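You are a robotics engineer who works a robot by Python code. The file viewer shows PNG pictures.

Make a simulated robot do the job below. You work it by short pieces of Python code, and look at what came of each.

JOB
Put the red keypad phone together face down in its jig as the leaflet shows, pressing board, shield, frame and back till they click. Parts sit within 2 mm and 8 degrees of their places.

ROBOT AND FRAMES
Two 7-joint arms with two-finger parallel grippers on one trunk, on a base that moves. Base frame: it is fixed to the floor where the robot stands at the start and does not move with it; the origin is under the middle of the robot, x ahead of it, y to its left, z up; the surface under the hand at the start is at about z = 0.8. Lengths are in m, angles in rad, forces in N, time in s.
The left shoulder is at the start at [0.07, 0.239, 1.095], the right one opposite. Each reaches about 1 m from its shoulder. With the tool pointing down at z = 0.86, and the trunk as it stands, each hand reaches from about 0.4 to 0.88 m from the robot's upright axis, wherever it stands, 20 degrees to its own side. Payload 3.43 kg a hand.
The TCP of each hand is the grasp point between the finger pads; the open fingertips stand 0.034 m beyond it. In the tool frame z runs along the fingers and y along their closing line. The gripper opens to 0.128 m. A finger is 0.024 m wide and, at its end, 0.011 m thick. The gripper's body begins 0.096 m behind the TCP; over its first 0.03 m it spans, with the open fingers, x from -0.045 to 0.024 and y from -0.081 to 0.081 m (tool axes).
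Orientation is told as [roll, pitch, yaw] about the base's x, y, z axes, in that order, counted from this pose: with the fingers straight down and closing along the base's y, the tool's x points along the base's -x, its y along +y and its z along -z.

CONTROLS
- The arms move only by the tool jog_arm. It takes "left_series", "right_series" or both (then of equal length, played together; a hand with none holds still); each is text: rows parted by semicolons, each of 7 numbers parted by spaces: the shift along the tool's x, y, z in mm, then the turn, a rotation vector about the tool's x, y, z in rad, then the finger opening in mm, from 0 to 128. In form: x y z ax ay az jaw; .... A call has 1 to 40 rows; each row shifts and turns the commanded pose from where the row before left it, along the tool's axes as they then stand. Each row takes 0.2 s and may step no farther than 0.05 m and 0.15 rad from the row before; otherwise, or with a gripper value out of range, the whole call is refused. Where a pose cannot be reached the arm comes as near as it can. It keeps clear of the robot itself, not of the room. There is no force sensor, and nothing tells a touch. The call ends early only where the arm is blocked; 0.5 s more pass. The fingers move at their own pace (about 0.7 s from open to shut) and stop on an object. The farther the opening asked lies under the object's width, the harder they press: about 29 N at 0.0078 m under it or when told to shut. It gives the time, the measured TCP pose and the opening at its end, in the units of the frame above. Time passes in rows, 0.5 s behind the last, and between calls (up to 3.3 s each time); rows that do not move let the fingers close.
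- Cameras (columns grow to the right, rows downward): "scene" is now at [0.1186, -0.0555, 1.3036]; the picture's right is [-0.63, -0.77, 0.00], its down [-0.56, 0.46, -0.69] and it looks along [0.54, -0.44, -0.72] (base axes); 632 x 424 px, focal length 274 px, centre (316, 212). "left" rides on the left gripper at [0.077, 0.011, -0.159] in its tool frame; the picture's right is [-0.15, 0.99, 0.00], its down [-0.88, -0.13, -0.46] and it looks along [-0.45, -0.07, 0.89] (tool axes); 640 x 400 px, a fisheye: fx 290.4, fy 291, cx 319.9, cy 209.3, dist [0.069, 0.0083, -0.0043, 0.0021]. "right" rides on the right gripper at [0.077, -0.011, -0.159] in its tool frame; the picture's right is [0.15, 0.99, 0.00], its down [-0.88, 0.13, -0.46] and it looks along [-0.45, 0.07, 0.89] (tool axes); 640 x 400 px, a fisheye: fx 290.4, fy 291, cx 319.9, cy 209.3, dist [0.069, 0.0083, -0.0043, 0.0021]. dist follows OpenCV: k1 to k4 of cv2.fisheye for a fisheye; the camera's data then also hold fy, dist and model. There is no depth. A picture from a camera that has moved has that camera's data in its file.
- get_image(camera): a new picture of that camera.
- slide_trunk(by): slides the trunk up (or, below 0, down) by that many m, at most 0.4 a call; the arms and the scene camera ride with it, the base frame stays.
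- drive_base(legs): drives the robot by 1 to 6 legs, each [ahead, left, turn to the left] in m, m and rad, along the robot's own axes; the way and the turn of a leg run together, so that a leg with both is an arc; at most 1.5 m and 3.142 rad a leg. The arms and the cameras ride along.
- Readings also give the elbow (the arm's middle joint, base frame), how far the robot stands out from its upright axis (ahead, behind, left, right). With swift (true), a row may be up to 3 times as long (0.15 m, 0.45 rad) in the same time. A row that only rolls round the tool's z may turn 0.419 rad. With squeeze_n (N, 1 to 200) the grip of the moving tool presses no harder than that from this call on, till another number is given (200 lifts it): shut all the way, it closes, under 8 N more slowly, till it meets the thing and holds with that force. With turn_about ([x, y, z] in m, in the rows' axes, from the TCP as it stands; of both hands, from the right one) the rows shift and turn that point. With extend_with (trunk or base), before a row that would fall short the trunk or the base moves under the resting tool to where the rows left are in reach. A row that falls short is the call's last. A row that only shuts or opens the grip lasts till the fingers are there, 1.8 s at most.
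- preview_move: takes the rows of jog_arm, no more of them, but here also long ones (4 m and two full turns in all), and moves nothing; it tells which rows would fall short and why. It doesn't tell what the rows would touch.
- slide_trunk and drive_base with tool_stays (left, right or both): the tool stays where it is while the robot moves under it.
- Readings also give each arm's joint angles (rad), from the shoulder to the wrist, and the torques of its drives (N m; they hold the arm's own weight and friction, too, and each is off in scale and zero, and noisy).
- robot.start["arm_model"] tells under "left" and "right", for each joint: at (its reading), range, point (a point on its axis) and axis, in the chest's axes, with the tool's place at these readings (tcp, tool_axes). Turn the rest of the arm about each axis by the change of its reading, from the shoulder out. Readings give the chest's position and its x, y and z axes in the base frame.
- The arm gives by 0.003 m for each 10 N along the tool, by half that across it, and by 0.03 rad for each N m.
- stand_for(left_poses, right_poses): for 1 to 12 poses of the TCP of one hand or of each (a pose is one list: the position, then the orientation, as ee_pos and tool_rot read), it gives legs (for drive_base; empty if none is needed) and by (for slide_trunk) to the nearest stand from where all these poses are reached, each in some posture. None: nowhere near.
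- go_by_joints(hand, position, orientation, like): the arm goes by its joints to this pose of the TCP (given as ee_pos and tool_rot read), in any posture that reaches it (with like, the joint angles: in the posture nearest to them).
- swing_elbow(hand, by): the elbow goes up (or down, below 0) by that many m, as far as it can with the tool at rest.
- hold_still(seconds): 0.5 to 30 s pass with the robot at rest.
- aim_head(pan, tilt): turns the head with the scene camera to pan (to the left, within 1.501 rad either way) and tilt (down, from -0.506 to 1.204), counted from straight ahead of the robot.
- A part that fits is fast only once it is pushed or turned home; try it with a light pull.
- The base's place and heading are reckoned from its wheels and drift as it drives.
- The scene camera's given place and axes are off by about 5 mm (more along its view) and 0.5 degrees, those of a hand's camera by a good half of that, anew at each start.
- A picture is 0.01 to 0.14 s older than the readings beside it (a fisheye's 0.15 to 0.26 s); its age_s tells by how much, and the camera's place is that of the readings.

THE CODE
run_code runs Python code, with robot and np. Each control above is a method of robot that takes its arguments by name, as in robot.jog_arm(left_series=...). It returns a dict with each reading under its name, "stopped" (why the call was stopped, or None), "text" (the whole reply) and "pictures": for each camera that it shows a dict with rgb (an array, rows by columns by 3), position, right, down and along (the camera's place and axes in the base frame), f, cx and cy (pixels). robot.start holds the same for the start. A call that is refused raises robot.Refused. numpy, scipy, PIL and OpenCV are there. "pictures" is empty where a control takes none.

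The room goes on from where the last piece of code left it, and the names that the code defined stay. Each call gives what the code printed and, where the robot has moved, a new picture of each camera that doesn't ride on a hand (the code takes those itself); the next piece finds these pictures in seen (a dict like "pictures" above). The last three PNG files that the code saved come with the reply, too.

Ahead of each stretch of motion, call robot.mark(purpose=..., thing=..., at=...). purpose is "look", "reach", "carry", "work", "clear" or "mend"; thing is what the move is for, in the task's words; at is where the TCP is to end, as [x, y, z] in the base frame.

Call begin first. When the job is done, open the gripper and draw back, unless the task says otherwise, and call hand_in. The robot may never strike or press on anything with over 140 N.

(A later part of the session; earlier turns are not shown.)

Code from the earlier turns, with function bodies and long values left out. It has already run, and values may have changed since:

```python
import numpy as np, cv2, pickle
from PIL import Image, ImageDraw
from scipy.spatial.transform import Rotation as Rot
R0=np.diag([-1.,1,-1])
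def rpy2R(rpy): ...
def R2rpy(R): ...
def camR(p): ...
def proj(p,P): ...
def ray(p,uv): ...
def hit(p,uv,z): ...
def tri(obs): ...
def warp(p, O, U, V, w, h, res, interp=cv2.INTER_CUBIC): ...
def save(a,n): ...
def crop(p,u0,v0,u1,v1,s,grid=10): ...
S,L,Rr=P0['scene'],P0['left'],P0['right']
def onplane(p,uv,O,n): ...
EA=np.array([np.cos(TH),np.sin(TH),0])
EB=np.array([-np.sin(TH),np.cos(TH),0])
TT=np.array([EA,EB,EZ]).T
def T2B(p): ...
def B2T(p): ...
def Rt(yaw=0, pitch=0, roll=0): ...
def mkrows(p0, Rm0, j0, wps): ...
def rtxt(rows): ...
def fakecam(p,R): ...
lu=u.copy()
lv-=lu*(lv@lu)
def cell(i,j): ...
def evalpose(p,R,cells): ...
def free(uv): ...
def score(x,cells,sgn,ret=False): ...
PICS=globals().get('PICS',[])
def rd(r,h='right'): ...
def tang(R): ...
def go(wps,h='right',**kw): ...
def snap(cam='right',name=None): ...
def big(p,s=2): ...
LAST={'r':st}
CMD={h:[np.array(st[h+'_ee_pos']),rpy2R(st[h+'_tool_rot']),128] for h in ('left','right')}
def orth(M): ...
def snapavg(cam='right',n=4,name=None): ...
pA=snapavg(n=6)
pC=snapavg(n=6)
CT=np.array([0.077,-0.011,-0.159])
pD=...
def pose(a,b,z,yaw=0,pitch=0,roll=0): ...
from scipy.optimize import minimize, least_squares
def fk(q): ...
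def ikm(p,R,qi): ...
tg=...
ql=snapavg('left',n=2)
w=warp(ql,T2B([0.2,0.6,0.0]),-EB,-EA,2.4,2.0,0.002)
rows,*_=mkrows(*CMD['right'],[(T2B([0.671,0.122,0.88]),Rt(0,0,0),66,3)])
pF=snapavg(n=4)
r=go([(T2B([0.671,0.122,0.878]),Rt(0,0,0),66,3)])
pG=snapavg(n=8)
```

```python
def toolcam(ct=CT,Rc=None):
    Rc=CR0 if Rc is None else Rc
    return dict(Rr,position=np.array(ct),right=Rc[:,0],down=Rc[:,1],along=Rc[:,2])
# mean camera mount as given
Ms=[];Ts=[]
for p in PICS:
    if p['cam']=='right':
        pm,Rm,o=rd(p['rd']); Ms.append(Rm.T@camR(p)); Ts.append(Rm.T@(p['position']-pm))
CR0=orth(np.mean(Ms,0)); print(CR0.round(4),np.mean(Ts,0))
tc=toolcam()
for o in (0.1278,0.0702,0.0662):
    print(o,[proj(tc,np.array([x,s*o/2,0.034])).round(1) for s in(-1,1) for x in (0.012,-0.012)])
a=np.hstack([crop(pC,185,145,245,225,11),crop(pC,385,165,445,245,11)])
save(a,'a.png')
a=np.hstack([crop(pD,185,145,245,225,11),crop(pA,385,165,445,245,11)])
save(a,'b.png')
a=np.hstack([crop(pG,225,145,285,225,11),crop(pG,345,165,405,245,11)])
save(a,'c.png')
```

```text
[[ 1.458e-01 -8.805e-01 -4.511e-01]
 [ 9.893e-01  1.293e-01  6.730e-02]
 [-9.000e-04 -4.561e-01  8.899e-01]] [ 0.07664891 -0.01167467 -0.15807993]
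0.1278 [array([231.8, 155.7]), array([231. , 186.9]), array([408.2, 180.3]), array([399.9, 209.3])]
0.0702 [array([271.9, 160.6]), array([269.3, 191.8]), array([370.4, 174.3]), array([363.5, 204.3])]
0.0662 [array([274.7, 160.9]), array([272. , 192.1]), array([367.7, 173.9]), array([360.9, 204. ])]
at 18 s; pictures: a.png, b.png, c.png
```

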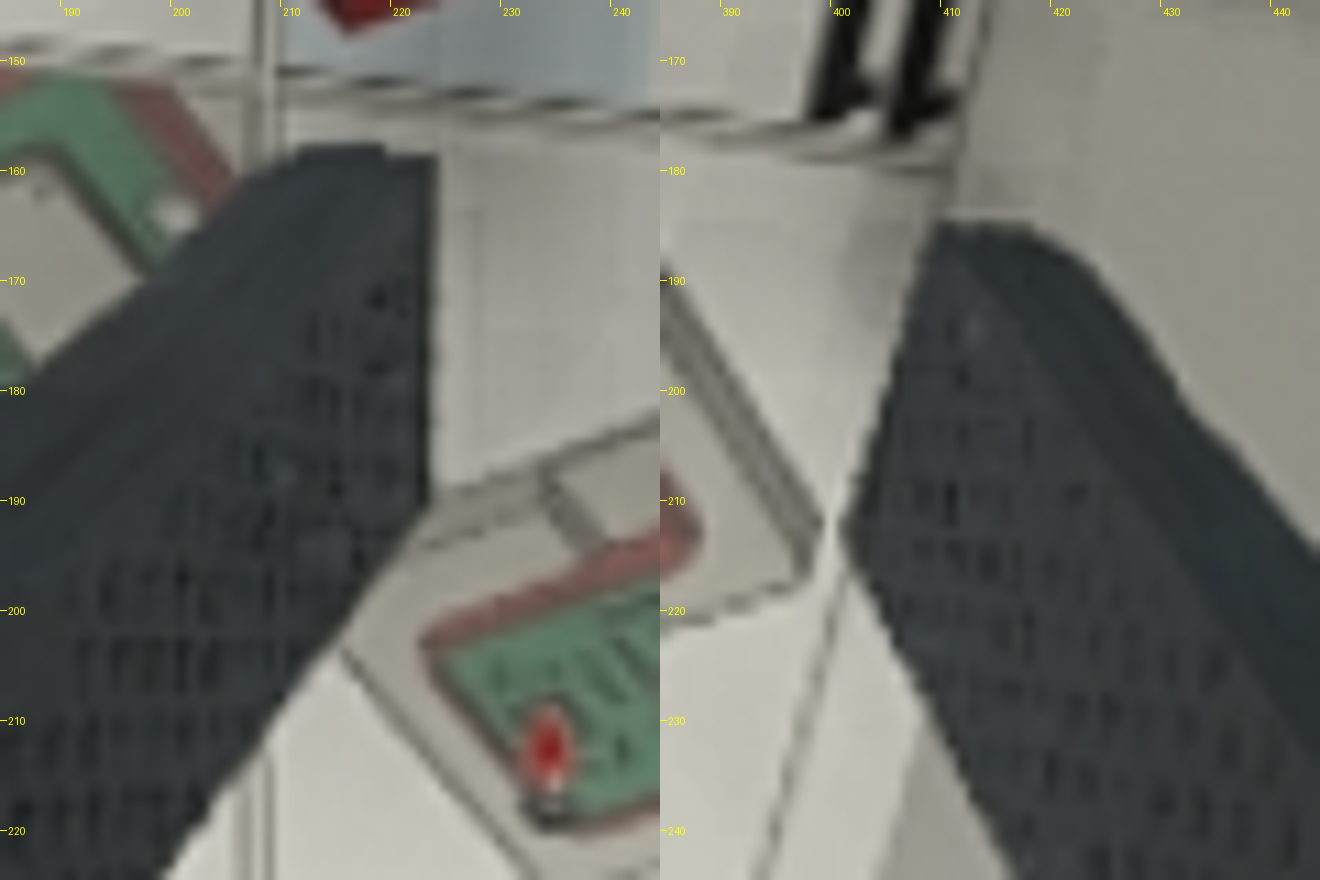

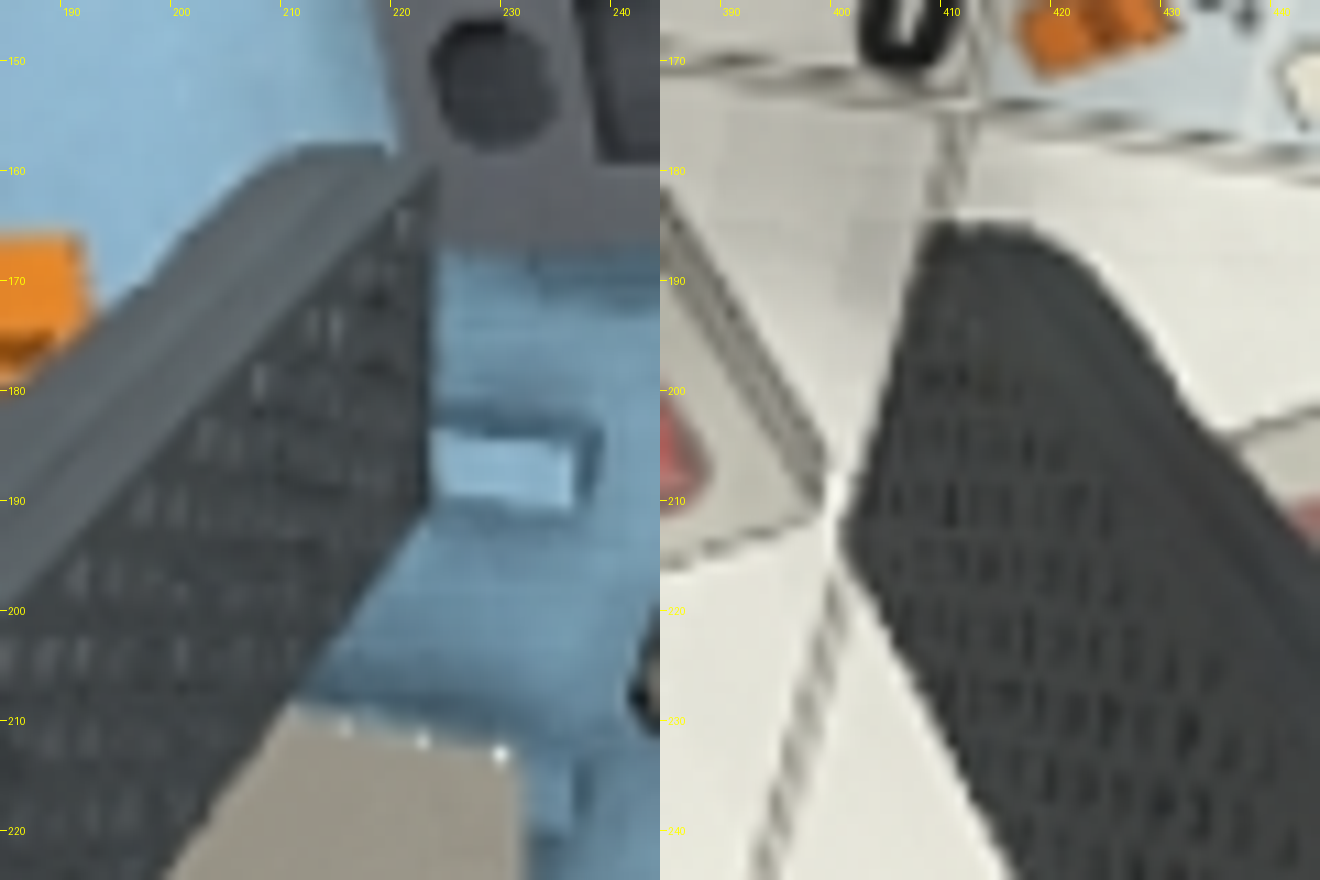

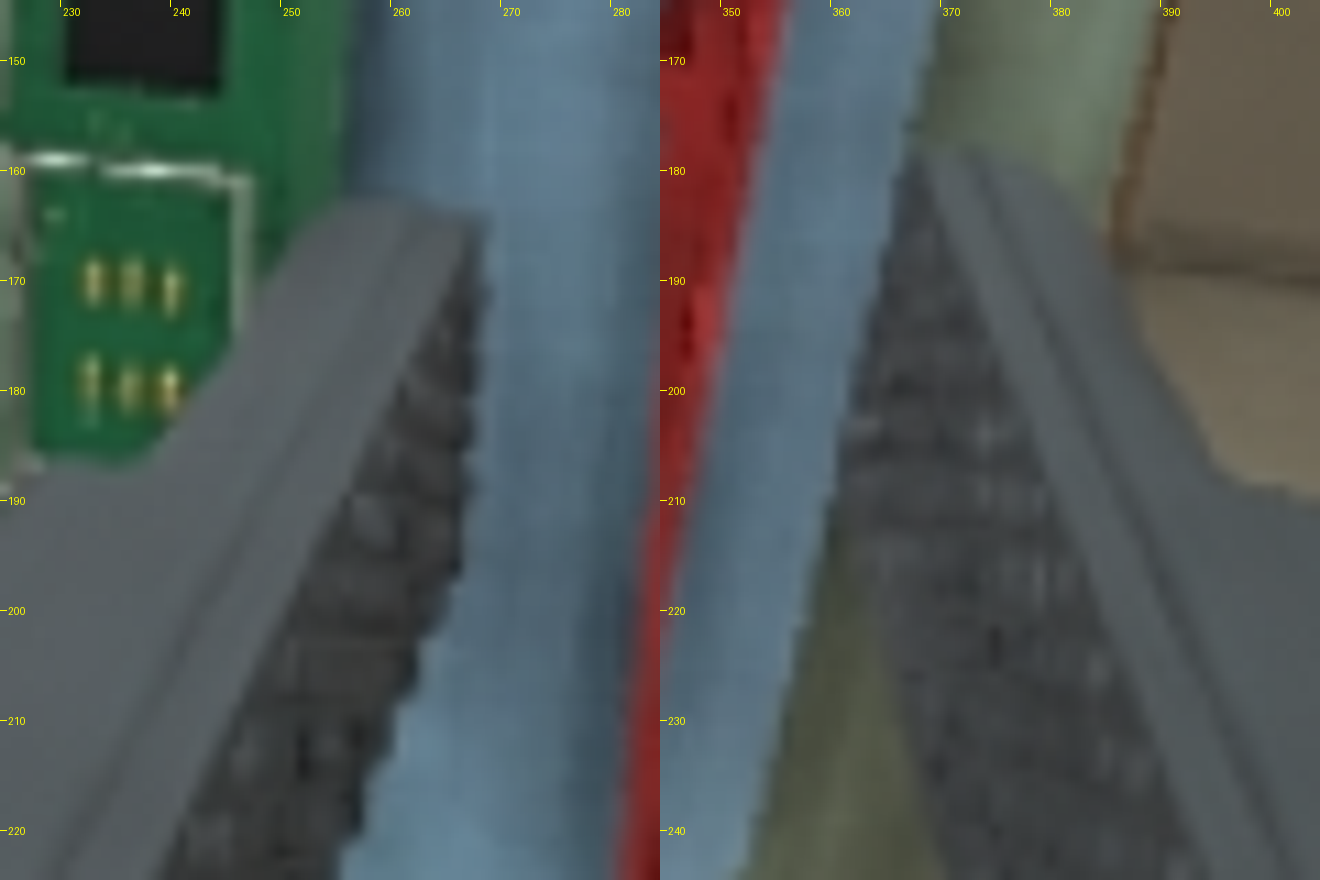

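```python
lib4=r'''
import scipy.sparse as sp, scipy.sparse.linalg as spl
KK=np.array([290.4,291.0,319.9,209.3]); KD=np.array([0.069,0.0083,-0.0043,0.0021])
CTN=np.array([77.,-11.3,-158.7])
def pj(Q):
    r=np.hypot(Q[...,0],Q[...,1]); th=np.arctan2(r,Q[...,2]); t2=th*th
    s=th*(1+t2*(KD[0]+t2*(KD[1]+t2*(KD[2]+t2*KD[3]))))/np.maximum(r,1e-9)
    return np.stack([KK[0]*Q[...,0]*s+KK[2],KK[1]*Q[...,1]*s+KK[3]],-1)
def unpj(uv):
    uv=np.asarray(uv,float); x=(uv[...,0]-KK[2])/KK[0]; y=(uv[...,1]-KK[3])/KK[1]; td=np.hypot(x,y); th=td.copy(); k=KD
    for _ in range(8):
        th=th-(th*(1+k[0]*th**2+k[1]*th**4+k[2]*th**6+k[3]*th**8)-td)/(1+3*k[0]*th**2+5*k[1]*th**4+7*k[2]*th**6+9*k[3]*th**8)
    s=np.sin(th)/np.maximum(td,1e-12); return np.stack([x*s,y*s,np.cos(th)],-1)
def P(p,X): return pj((np.asarray(X,float)-p['C'])@p['Rc'])
def RAY(p,uv): return unpj(uv)@p['Rc'].T
def H(p,uv,z):
    d=RAY(p,uv); return p['C']+d*((z-p['C'][2])/d[...,2])[...,None]
def HP(p,uv,O,n):
    d=RAY(p,uv); return p['C']+d*(((np.asarray(O)-p['C'])@n)/(d@n))[...,None]
def TRI(obs):
    A=np.zeros((3,3)); b=np.zeros(3)
    for p,uv in obs:
        d=RAY(p,uv); M=np.eye(3)-np.outer(d,d); A+=M; b+=M@p['C']
    X=np.linalg.solve(A,b); return X.round(2),[np.round(P(p,X)-np.array(uv),1).tolist() for p,uv in obs]
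def rv2R(v): return Rot.from_rotvec(v).as_matrix()
def R2rv(R): return Rot.from_matrix(R).as_rotvec()
def toolpose(p):
    R=p['Rc']@CAL['R'].T; return p['C']-R@CAL['t'],R
def ypr(R): return Rot.from_matrix(R@R0.T).as_euler('xyz',degrees=True)[::-1]
def RT(yaw=0,pitch=0,roll=0): return Rot.from_euler('xyz',[roll,pitch,yaw],degrees=True).as_matrix()@R0
def prep(p):
    pm,Rm,o=rd(p['rd']); p['o']=o*1000
    R1=TT.T@Rm; p1=B2T(pm)*1000
    R2=TT.T@camR(p)@CR0.T; p2=B2T(p['position'])*1000-R2@CTN
    p['pp']=0.55*p1+0.45*p2; p['pR']=R1@rv2R(R2rv(R1.T@R2)/2)
    p['Rc']=p['pR']@CAL['R']; p['C']=p['pp']+p['pR']@CAL['t']
    g=cv2.cvtColor(p['rgb'],cv2.COLOR_RGB2GRAY).astype(np.float32); p['g']=np.log(g+12)
    p['mask']=handmask(p['o']); p['grp']=0 if p['idx']<11 else 1
def handmask(o,extra=None):
    m=np.zeros((400,640),np.uint8); cv2.circle(m,(320,205),350,1,-1)
    cv2.fillPoly(m,[np.array([(0,400),(0,375),(45,295),(95,255),(300,286),(535,300),(560,350),(620,400)])],0)
    for s in (-1,1):
        for (z0,z1,t) in ((-100,5,24),(-100,35,14)):
            pts=np.array([[x,s*(o/2+y),z] for x in(-14.5,14.5) for y in(-1.5,t) for z in np.linspace(z0,z1,6)])
            uv=pj((pts-CAL['t'])@CAL['R']); cv2.fillConvexPoly(m,cv2.convexHull(uv.round().astype(np.int32)),0)
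    m[:2]=0;m[-2:]=0;m[:,:2]=0;m[:,-2:]=0
    return m
UA=np.array([0,-1.,0]); VA=np.array([-1.,0,0])
def grid(O,U,V,nx,ny,res):
    a=(np.arange(nx)-(nx-1)/2)*res; b=(np.arange(ny)-(ny-1)/2)*res
    return np.asarray(O,float)+a[None,:,None]*U+b[:,None,None]*V
def samp(p,G,key='g',interp=cv2.INTER_LINEAR):
    uv=P(p,G).astype(np.float32); return cv2.remap(p[key],uv[...,0],uv[...,1],interp)
def ortho(p,O,w,h,res,U=UA,V=VA,tick=5,gam=1.0,key='rgb'):
    nx,ny=int(w/res),int(h/res); im=samp(p,grid(O,U,V,nx,ny,res),key,cv2.INTER_CUBIC)
    if gam!=1: im=(255*(im/255.)**gam).astype(np.uint8)
    if tick:
        I=Image.fromarray(im); d=ImageDraw.Draw(I); u0=np.dot(O,-U); v0=np.dot(O,-V)
        for t in np.arange(np.ceil((u0-w/2)/tick)*tick,u0+w/2,tick):
            x=(nx-1)/2+(u0-t)/res; d.line([x,0,x,7],fill=(255,255,0)); d.line([x,ny-7,x,ny],fill=(255,255,0)); d.text((x+2,7),f"{t:g}",fill=(255,255,0))
        for t in np.arange(np.ceil((v0-h/2)/tick)*tick,v0+h/2,tick):
            y=(ny-1)/2+(v0-t)/res; d.line([0,y,7,y],fill=(255,255,0)); d.line([nx-7,y,nx,y],fill=(255,255,0)); d.text((9,y-5),f"{t:g}",fill=(255,255,0))
        d.text((nx-60,ny-22),f"#{p['idx']} z{O[2]:.1f}",fill=(255,255,255))
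        im=np.array(I)
    return im
RES=0.4; HN=11
def basis(l): return (LU,LV) if l['k']==1 else (UA,VA)
def match(l,p,srch):
    U,V=basis(l); ref=PICS[l['ref']]; n=np.cross(U,V)
    X=HP(ref,l['obs'][l['ref']],l['X'],n)
    uv=P(p,X)
    if not(5<uv[0]<634 and 5<uv[1]<394): return None
    d=X-p['C']; 
    if abs(d@n)/np.linalg.norm(d)<0.42: return None
    hn=l.get('hn',HN); s=int(srch/RES)+1; G=grid(X,U,V,2*(hn+s)+1,2*(hn+s)+1,RES)
    if samp(p,G[s:-s:3,s:-s:3],'mask',cv2.INTER_NEAREST).min()==0: return None
    T=samp(ref,G[s:-s,s:-s],interp=cv2.INTER_CUBIC); I=samp(p,G,interp=cv2.INTER_CUBIC)
    T=cv2.GaussianBlur(T,(0,0),0.8); I=cv2.GaussianBlur(I,(0,0),0.8)
    c=cv2.matchTemplate(I,T,cv2.TM_CCOEFF_NORMED); j,i=np.unravel_index(c.argmax(),c.shape)
    if c[j,i]<0.85 or min(i,j)==0 or max(i,j)==2*s: return None
    w=c[j-1:j+2,i-1:i+2]; g=np.array([w[1,2]-w[1,0],w[2,1]-w[0,1]])/2; hxy=(w[2,2]+w[0,0]-w[0,2]-w[2,0])/4
    Hh=np.array([[w[1,2]+w[1,0]-2*w[1,1],hxy],[hxy,w[2,1]+w[0,1]-2*w[1,1]]]); ev=np.linalg.eigvalsh(Hh)
    if ev[1]>-0.004: return None
    dd=-np.linalg.solve(Hh,g)
    if np.abs(dd).max()>1.2: return None
    return P(p,X+U*(i-s+dd[0])*RES+V*(j-s+dd[1])*RES)
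def detect(p,O,w,h,k=0,n=200,q=0.01,mind=7,own=None,excl=True,hn=HN):
    U,V=(LU,LV) if k==1 else (UA,VA); G=grid(O,U,V,int(w/RES),int(h/RES),RES)
    I=cv2.GaussianBlur(samp(p,G,interp=cv2.INTER_CUBIC),(0,0),1.2); M=cv2.erode(samp(p,G,'mask',cv2.INTER_NEAREST),np.ones((2*hn+5,2*hn+5),np.uint8))
    if excl:
        for l in LM:
            if l['k']==k and l['end']>p['idx'] and p['idx'] in l['obs']:
                d=HP(p,l['obs'][p['idx']],O,np.cross(U,V))-G[0,0]; cv2.circle(M,(int(d@U/RES),int(d@V/RES)),int(mind/RES*0.8),0,-1)
    c=cv2.goodFeaturesToTrack(I,n,q,mind/RES,mask=M,blockSize=9); new=[]
    for x,y in ([] if c is None else c[:,0]):
        X=G[int(y),int(x)]; new.append(dict(X=X.copy(),X0=X.copy(),k=k,ref=p['idx'],obs={p['idx']:P(p,X)},beg=0,end=10**6,own=own,hn=hn))
    LM.extend(new); return new
def matchall(ls,ps,srch):
    n=0
    for l in ls:
        for p in ps:
            if p['idx']==l['ref'] or not(l['beg']<=p['idx']<l['end']): continue
            uv=match(l,p,srch)
            if uv is None: l['obs'].pop(p['idx'],None)
            else: l['obs'][p['idx']]=uv; n+=1
    return n
def dpj(Q):
    e=1e-3; return np.stack([(pj(Q+np.eye(3)[i]*e)-pj(Q-np.eye(3)[i]*e))/(2*e) for i in range(3)],-1)
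def skew(v):
    z=np.zeros(v.shape[:-1]); return np.stack([np.stack([z,-v[...,2],v[...,1]],-1),np.stack([v[...,2],z,-v[...,0]],-1),np.stack([-v[...,1],v[...,0],z],-1)],-2)
SP,SR=0.7,0.0018
def calres(x):
    t=CAL['t']+x[:3]; R=CAL['R']@rv2R(x[3:6]); g=CAL['gap']+x[6]
    r=[(t-CTN)/4,R2rv(CR0.T@R)/0.006,[g/1.0]]
    for (o,s,xx,z,uv,sg) in FOBS: r.append((pj((np.array([xx,s*(o+g)/2,z])-t)@R)-uv)/sg)
    if 'extra' in CAL: r.append(CAL['extra'](t,R,g))
    return np.concatenate(r)
def priorres(p,dp,dc,dg):
    Rc=p['Rc']@rv2R(dp[3:]); R=Rc@(CAL['R']@rv2R(dc[3:6])).T; t=p['C']+dp[:3]-R@(CAL['t']+dc[:3])
    pp,pR=p['pp'],p['pR']
    if p['grp']==0:
        g=CAL['g']+dg; Rg=rv2R(g[3:]); c=np.array([600,0,900.]); pp=Rg@(pp-c)+c+g[:3]; pR=Rg@pR
    return np.r_[(t-pp)/SP,R2rv(pR.T@R)/SR]
def numJ(f,n,sc):
    r0=f(np.zeros(n)); return r0,np.array([(f(np.eye(n)[i]*sc[i])-r0)/sc[i] for i in range(n)]).T
def BA(ps,iters=6,sig=0.25,cau=2.0,verbose=True):
    ids={p['idx']:i for i,p in enumerate(ps)}; ls=[l for l in LM if sum(k in ids for k in l['obs'])>=2]
    oi=np.array([(ids[k],j) for j,l in enumerate(ls) for k in l['obs'] if k in ids]); uv=np.array([l['obs'][k] for l in ls for k in l['obs'] if k in ids])
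    n=len(ps); N=6*n+13; m=len(ls); X0=np.array([l['X0'] for l in ls]); s6=[1e-3]*3+[1e-5]*3
    for it in range(iters):
        X=np.array([l['X'] for l in ls]); C=np.array([p['C'] for p in ps])[oi[:,0]]; R=np.array([p['Rc'] for p in ps])[oi[:,0]]
        Q=np.einsum('ni,nij->nj',X[oi[:,1]]-C,R); e=pj(Q)-uv; D=dpj(Q)
        w=1/sig/np.sqrt(1+(e**2).sum(1)/(sig*cau)**2)
        JX=D@R.transpose(0,2,1)*w[:,None,None]; JP=np.concatenate([-JX,D@skew(Q)*w[:,None,None]],2); r=e*w[:,None]
        no=len(oi); rows=np.arange(2*no).reshape(no,2,1)
        A=sp.csr_matrix((JP.ravel(),(np.broadcast_to(rows,JP.shape).ravel(),np.broadcast_to(oi[:,0,None,None]*6+np.arange(6),JP.shape).ravel())),shape=(2*no,N))
        B=sp.csr_matrix((JX.ravel(),(np.broadcast_to(rows,JX.shape).ravel(),np.broadcast_to(oi[:,1,None,None]*3+np.arange(3),JX.shape).ravel())),shape=(2*no,3*m))
        Hh=(A.T@A).toarray(); b=A.T@r.ravel()
        for i,p in enumerate(ps):
            k=18 if p['grp']==0 else 12
            r0,J=numJ(lambda x:priorres(p,x[:6],x[6:12],x[12:] if k==18 else None),k,s6*3)
            ix=np.r_[6*i:6*i+6,6*n:6*n+6,6*n+7:6*n+13][:k]; Hh[np.ix_(ix,ix)]+=J.T@J; b[ix]+=J.T@r0
        r0,J=numJ(calres,7,s6+[1e-3]); ix=np.r_[6*n:6*n+7]; Hh[np.ix_(ix,ix)]+=J.T@J; b[ix]+=J.T@r0
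        sg=np.array([6,6,0.5,.001,.001,.01]); ix=np.r_[6*n+7:6*n+13]; Hh[ix,ix]+=1/sg**2; b[ix]+=CAL['g']/sg**2
        Vb=np.zeros((m,3,3)); np.add.at(Vb,oi[:,1],JX.transpose(0,2,1)@JX); Vb+=np.eye(3)/60**2
        bx=B.T@r.ravel()+((X-X0)/60**2).ravel(); Vi=np.linalg.inv(Vb)
        Vs=sp.bsr_matrix((Vi,np.arange(m),np.arange(m+1))).tocsr(); W=A.T@B; WV=W@Vs
        Sx=Hh-(WV@W.T).toarray(); dx=-np.linalg.solve(Sx,b-WV@bx); dX=-(Vs@(bx+W.T@dx)).reshape(m,3)
        for i,p in enumerate(ps): p['C']=p['C']+dx[6*i:6*i+3]; p['Rc']=p['Rc']@rv2R(dx[6*i+3:6*i+6])
        c=dx[6*n:]; CAL['t']=CAL['t']+c[:3]; CAL['R']=CAL['R']@rv2R(c[3:6]); CAL['gap']+=c[6]; CAL['g']=CAL['g']+c[7:]
        for j,l in enumerate(ls): l['X']=l['X']+dX[j]; l['sd']=np.sqrt(np.linalg.eigvalsh(Vi[j])[-1])
    en=np.linalg.norm(e,axis=1); cov=np.sqrt(np.diag(np.linalg.inv(Sx)))[6*n:]
    if verbose:
        print(f"BA pics {n} pts {m} obs {no} med {np.median(en):.3f} >1px {np.mean(en>1):.2f} | t {CAL['t'].round(2)} sd {cov[:3].round(2)} rot {(R2rv(CR0.T@CAL['R'])*1000).round(1)} gap {CAL['gap']:.2f} g {CAL['g'][:3].round(1)} {(CAL['g'][3:]*1000).round(1)}")
def prune(thr=1.0):
    for l in LM:
        if len(l['obs'])<2: continue
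        for k in list(l['obs']):
            if k!=l['ref'] and np.linalg.norm(P(PICS[k],l['X'])-l['obs'][k])>thr: del l['obs'][k]
'''
open('lib4.py','w').write(lib4); exec(lib4)
CAL=dict(t=CTN.copy(),R=CR0.copy(),gap=0.,g=np.zeros(6))
FOBS=[(127.8,-1,12,34,(224.3,158.6),.4),(127.8,-1,-12,34,(223.5,190.3),.5),(127.8,1,12,34,(409.2,184.4),.4),(127.8,1,-12,34,(400.6,213.5),.5),
      (66.2,-1,12,34,(268.7,163.8),.4),(66.2,-1,-12,34,(266.3,195.8),.7),(66.2,1,12,34,(367.2,177.9),.5),(66.2,1,-12,34,(360.2,208.5),.8)]
s=least_squares(calres,np.zeros(7)); CAL['t']+=s.x[:3]; CAL['R']=CAL['R']@rv2R(s.x[3:6]); CAL['gap']+=s.x[6]; print(s.x.round(4),s.fun.round(1))
LU=B2T(lu); LV=-B2T(lv)
USE=[PICS[i] for i in (2,4,5,6,8,9,11,12)]
for p in USE: prep(p)
LM=[]
import time; t0=time.time()
n=detect(PICS[9],[620,-40,808],420,290,n=250,q=0.003); matchall(n,USE,6)
n=detect(PICS[8],[620,-100,808],620,300,n=250,q=0.003); matchall(n,USE,6)
n=detect(PICS[6],B2T(cell(1,2))*1000,420,290,k=1,n=200,q=0.02,mind=12); matchall(n,USE,5)
n=detect(PICS[4],B2T(cell(1,2))*1000,420,290,k=1,n=100,q=0.02,mind=12); matchall(n,USE,5)
print(len(LM),time.time()-t0)
BA(USE,8,sig=0.5); 
for it in range(2):
    matchall(LM,USE,2); BA(USE,6); prune(1.2)
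BA(USE,4)
for p in USE: print(p['idx'],sum(p['idx'] in l['obs'] and len(l['obs'])>1 for l in LM),priorres(p,np.zeros(6),np.zeros(6),np.zeros(6)).round(1))
print(calres(np.zeros(7)).round(1),time.time()-t0)
```

```text
[-9.5200e-02  2.2015e+00  7.7677e+00 -2.0000e-04  2.1000e-03 -9.0000e-04
  1.3807e+00] [-0.   0.6  1.9 -0.   0.3 -0.1  1.4  0.1 -0.4  0.8  0.5  0.  -0.6 -0.5
  1.  -0.2  0.1 -0.3  0.3  0.1 -0.6 -0.1  0.1]
730 5.794952154159546
BA pics 8 pts 451 obs 1337 med 0.089 >1px 0.05 | t [  77.15   -8.29 -150.39] sd [0.44 0.31 0.65] rot [-1.8 -1.7 -3.3] gap 1.14 g [ 0.5  3.1 -0.3] [-0.4 -0.1  3.3]
BA pics 8 pts 451 obs 1421 med 0.075 >1px 0.02 | t [  77.12   -8.27 -150.34] sd [0.42 0.29 0.63] rot [-1.7 -1.7 -3.5] gap 1.12 g [ 0.6  3.1 -0.3] [-0.4 -0.   3.7]
BA pics 8 pts 447 obs 1419 med 0.075 >1px 0.02 | t [  77.14   -8.28 -150.34] sd [0.42 0.29 0.63] rot [-1.8 -1.7 -3.5] gap 1.12 g [ 0.6  3.1 -0.3] [-0.4 -0.   3.8]
BA pics 8 pts 445 obs 1403 med 0.075 >1px 0.01 | t [  77.13   -8.27 -150.34] sd [0.42 0.29 0.63] rot [-1.8 -1.7 -3.5] gap 1.12 g [ 0.6  3.  -0.3] [-0.4 -0.1  3.9]
2 102 [ 0.2 -0.3 -0.9 -0.1 -0.4  0.1]
4 170 [ 0.9 -0.5  0.   0.3  0.   0.2]
5 146 [-0.2 -0.5 -0.9  0.5  0.6 -1.2]
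6 174 [-0.8  0.8  1.3  0.  -0.5 -0.8]
8 194 [ 0.1 -0.4 -0.5 -0.9  0.3  0.6]
9 234 [-0.2  1.   0.1  1.3 -0.4  0.3]
11 221 [-0.4  0.6 -0.  -0.5 -0.   0.2]
12 162 [ 0.3 -0.9  0.8  0.   0.3 -0.1]
[ 0.   0.8  2.1 -0.3 -0.3 -0.6  1.1  0.1 -0.9  0.8  0.1  0.2 -0.1 -0.4
  1.5 -0.1 -0.2 -0.3  0.2 -0.1 -0.5 -0.3  0.2] 14.284017324447632
at 18 s; pictures: none, as the robot has not moved
```

```python
F_=FOBS; FOBS=[]
BA(USE,6)
def zstats():
    X=np.array([l['X'] for l in LM if l['k']==0 and len(l['obs'])>=3 and l.get('sd',9)<0.6])
    return X
X=zstats(); print(np.percentile(X[:,2],[5,25,50]))
FOBS=F_
BA(USE,6)
X=zstats(); print(np.percentile(X[:,2],[5,25,50]))
im=ortho(PICS[8],np.array([615,-100,806.]),600,300,0.4,tick=20); I=Image.fromarray(im); d=ImageDraw.Draw(I)
for l in LM:
    if l['k']==0 and len(l['obs'])>=3 and l.get('sd',9)<0.8:
        x=l['X']; q=H(PICS[8],P(PICS[8],x),806); u_=(200-q[1])/0.4; v_=(765-q[0])/0.4
        d.ellipse([u_-2,v_-2,u_+2,v_+2],fill=(255,0,255)); d.text((u_+3,v_-5),f"{x[2]-800:.1f}",fill=(255,255,0))
I.save('a.png')
```

```text
BA pics 8 pts 445 obs 1403 med 0.075 >1px 0.01 | t [  77.12  -10.49 -150.22] sd [0.71 1.94 0.73] rot [-0.7 -1.4 -4.6] gap 0.00 g [ 0.6  3.2 -0.3] [-0.3 -0.1  4.2]
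[803.01045204 810.50835034 812.13601835]
BA pics 8 pts 445 obs 1403 med 0.075 >1px 0.01 | t [  77.13   -8.27 -150.34] sd [0.42 0.29 0.63] rot [-1.8 -1.7 -3.5] gap 1.12 g [ 0.6  3.  -0.3] [-0.4 -0.1  3.9]
[803.07655021 810.64207018 812.23865447]
at 18 s; pictures: a.png
```

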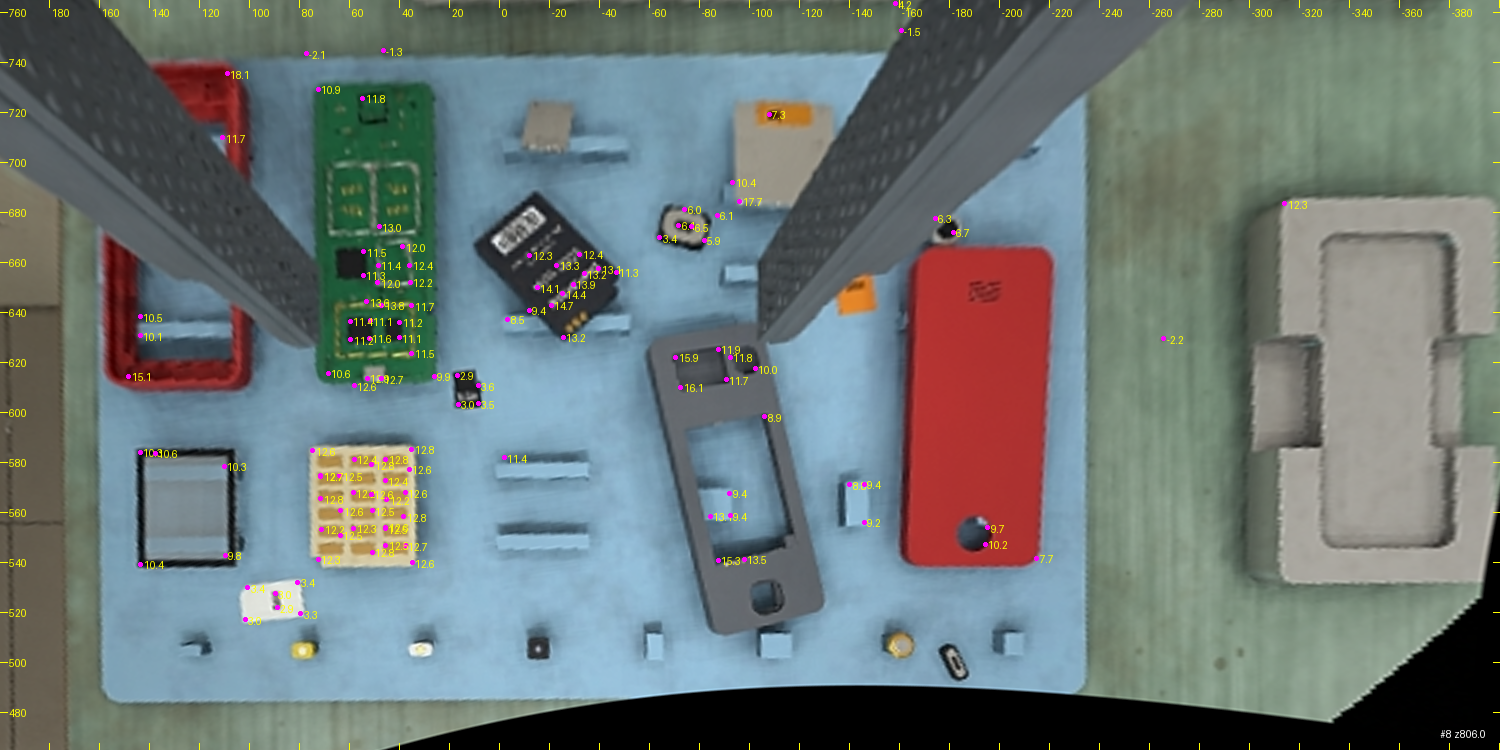

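```python
lib5=r'''
def rrect(L,W,r,ns=(14,8,3)):
    # outline points (x along, y left) and outward normals; fixed count
    pts=[];nr=[]; r=max(r,1e-3)
    for s in (1,-1):
        for t in np.linspace(-1,1,ns[0]+2)[1:-1]: pts.append((t*(L/2-r),s*W/2)); nr.append((0,s))
        for t in np.linspace(-1,1,ns[1]+2)[1:-1]: pts.append((s*L/2,t*(W/2-r))); nr.append((s,0))
    for sx in (1,-1):
        for sy in (1,-1):
            for t in np.linspace(0,np.pi/2,ns[2]+2)[1:-1]:
                pts.append((sx*(L/2-r+r*np.cos(t)),sy*(W/2-r+r*np.sin(t)))); nr.append((sx*np.cos(t),sy*np.sin(t)))
    return np.array(pts),np.array(nr)
def bodyR(m): return Rot.from_euler('xyz',[m.get('roll',0),m.get('pitch',0),m.get('yaw',0)],degrees=True).as_matrix()
def outline(m):
    pts,nr=rrect(m['L'],m['W'],m.get('r',0.3),m.get('ns',(14,8,3))); R=bodyR(m); c=np.array([m['a'],m['b'],m['z']])
    top=np.c_[pts,np.zeros(len(pts))]@R.T+c; N=np.c_[nr,np.zeros(len(pts))]@R.T
    return top,top-R[:,2]*m.get('h',0),N,R,pts
def bil(img,uv):
    uv=uv.astype(np.float32); return cv2.remap(img,uv[...,0],uv[...,1],cv2.INTER_CUBIC)
def edges(p,m,srch,mode,key,sel=None):
    top,bot,N,R,pts=outline(m); side=((p['C']-top)*N).sum(1)>0
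    useb=side&(mode=='sil'); X=np.where(useb[:,None],bot,top); T=np.cross(R[:,2],N)
    uv=P(p,X); t=P(p,X+T*.3)-P(p,X-T*.3); t/=np.linalg.norm(t,axis=1)[:,None]; n=np.c_[t[:,1],-t[:,0]]
    n*=np.sign(((P(p,X+N*.3)-uv)*n).sum(1))[:,None]
    ss=np.arange(-srch-1,srch+1.01,0.25); al=m.get('al',1.0)
    img=p['rgb'].astype(np.float32) if key is None else key(p['rgb'].astype(np.float32))
    if img.ndim==2: img=img[...,None].repeat(3,2)
    prof=np.mean([bil(img,uv[:,None]+ss[None,:,None]*n[:,None]+k*al*t[:,None]) for k in (-1,0,1)],0)
    g=prof[:,4:]-prof[:,:-4]; sc=ss[2:-2]
    g=np.linalg.norm(g,axis=2) if key is None else np.maximum(-g[...,0],0)
    gw=g*np.exp(-0.5*(sc/(srch*1.0))**2); i=gw.argmax(1); ok=(i>1)&(i<len(sc)-2); i=np.clip(i,2,len(sc)-3); k=np.arange(len(i))
    a,b,c=g[k,i-2],g[k,i],g[k,i+2]; d=np.clip(0.5*(a-c)/np.minimum(a-2*b+c,-1e-6),-1,1)*0.5
    mk=cv2.remap(p['mask'],uv[None,:,0].astype(np.float32),uv[None,:,1].astype(np.float32),cv2.INTER_NEAREST)[0]>0
    ok&=mk&(b>m.get('thr',8))
    if mode=='hole': ok&=side
    if sel is not None: ok&=sel(pts,p)
    return useb,uv+n*(sc[i]+d)[:,None],n,ok
def fit(m,ps,free,mode='sil',key=None,srch=(3,2,1.25,1.25),sel=None,pri={},verbose=True):
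    m=dict(m); free=free.split(); m0=dict(m)
    for s in srch:
        E=[edges(p,m,s,mode,key,sel) for p in ps]
        def res(x):
            mm=dict(m,**dict(zip(free,x))); top,bot,N,R,_=outline(mm); r=[]
            for p,(ub,uv,n,ok) in zip(ps,E): r.append((((P(p,np.where(ub[:,None],bot,top))-uv)*n).sum(1))[ok]/0.3)
            r.append([(mm[k]-m0.get(k,0))/pri.get(k,10) for k in free]); return np.concatenate(r)
        so=least_squares(res,[m.get(k,0) for k in free],loss='soft_l1',f_scale=1.0); m.update(zip(free,so.x))
    sd=np.sqrt(np.diag(np.linalg.pinv(so.jac.T@so.jac)))
    if verbose: print(' '.join(f"{k}={m[k]:.2f}({s:.2f})" for k,s in zip(free,sd)),'| n',[int(e[3].sum()) for e in E],f"med {np.median(np.abs(so.fun))*.3:.2f}px")
    return m
def overlay(p,ms,O=None,w=None,s=8,gam=1.0,pts=(),size=None):
    if isinstance(ms,dict): ms=[ms]
    if O is None: O=[ms[0]['a'],ms[0]['b'],ms[0]['z']]
    if w is None: w=max(ms[0]['L'],ms[0]['W'])*0.62+5
    c=P(p,np.array(O,float)); hw=int(w*300/np.linalg.norm(np.array(O)-p['C']))+1
    size=size or 2*hw*s; s=size/(2*hw)
    M=np.array([[-s,0,size/2+c[0]*s],[0,-s,size/2+c[1]*s]])
    im=cv2.warpAffine(p['rgb'],M,(size,size),flags=cv2.INTER_CUBIC)
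    if gam!=1: im=(255*(im/255.)**gam).astype(np.uint8)
    f=lambda X:((P(p,X)@M[:,:2].T+M[:,2])*16).round().astype(int)
    for m in ms:
        top,bot,N,R,_=outline(m); side=((p['C']-top)*N).sum(1)>0
        for q in f(top): cv2.circle(im,tuple(q.tolist()),22,m.get('col',(0,255,0)),-1,cv2.LINE_AA,4)
        if m.get('h',0)>0:
            for q in f(bot[side]): cv2.circle(im,tuple(q.tolist()),18,(255,0,255),-1,cv2.LINE_AA,4)
    for X in pts: cv2.circle(im,tuple(f(np.array(X,float)).tolist()),26,(255,255,0),-1,cv2.LINE_AA,4)
    cv2.putText(im,f"#{p['idx']}",(4,16),0,.55,(255,255,255),1)
    return im
def tile(ims,nc=None):
    nc=nc or len(ims); h=max(i.shape[0] for i in ims); w=max(i.shape[1] for i in ims); nr=-(-len(ims)//nc)
    out=np.zeros((nr*h,nc*w,3),np.uint8)
    for k,i in enumerate(ims): out[k//nc*h:k//nc*h+i.shape[0],k%nc*w:k%nc*w+i.shape[1]]=i
    return out
kred=lambda I:I[...,0]-I[...,2]
kdark=lambda I:-I.mean(2)
klight=lambda I:I.mean(2)
kwarm=lambda I:(I[...,0]-I[...,2])/(I.sum(2)+30)*400
kgreen=lambda I:(I[...,1]-I[...,2])/(I.sum(2)+30)*400
'''
open('lib5.py','w').write(lib5); exec(lib5)
PS=lambda *i:[PICS[k] for k in i]
M={}
M['shell']=fit(dict(a=672,b=125,z=819,h=9.5,L=123,W=52,r=6,yaw=0),PS(6,8,9,11,12),'a b z h L W r yaw',key=kred,srch=(5,3,2,1.25,1.25))
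M['jig']=fit(dict(a=610,b=-353,z=812,h=13,L=152,W=84,r=5,yaw=0,thr=5),PS(2,8),'a b z L W yaw',key=kwarm,srch=(5,3,2,1.25))
save(tile([overlay(p,M['shell'],size=600,gam=.7) for p in PS(6,8,11,12)],2),'a.png')
save(tile([overlay(p,M['jig'],size=600) for p in PS(2,8)],2),'b.png')
save(tile([ortho(p,np.array([720,125,z]),70,50,0.1,gam=0.6) for p,z in ((PICS[6],815),(PICS[12],815),(PICS[6],819),(PICS[11],815))],2),'c.png')
```

```text
a=668.68(0.06) b=123.89(0.06) z=818.61(0.12) h=8.94(0.20) L=121.89(0.13) W=51.46(0.13) r=6.75(0.21) yaw=0.41(0.07) | n [25, 28, 42, 42, 56] med 0.19px
a=608.99(4.84) b=-351.16(7.81) z=809.66(7.25) L=151.50(9.02) W=84.95(9.53) yaw=-1.13(2.30) | n [2, 1] med 0.03px
at 18 s; pictures: a.png, b.png, c.png
```

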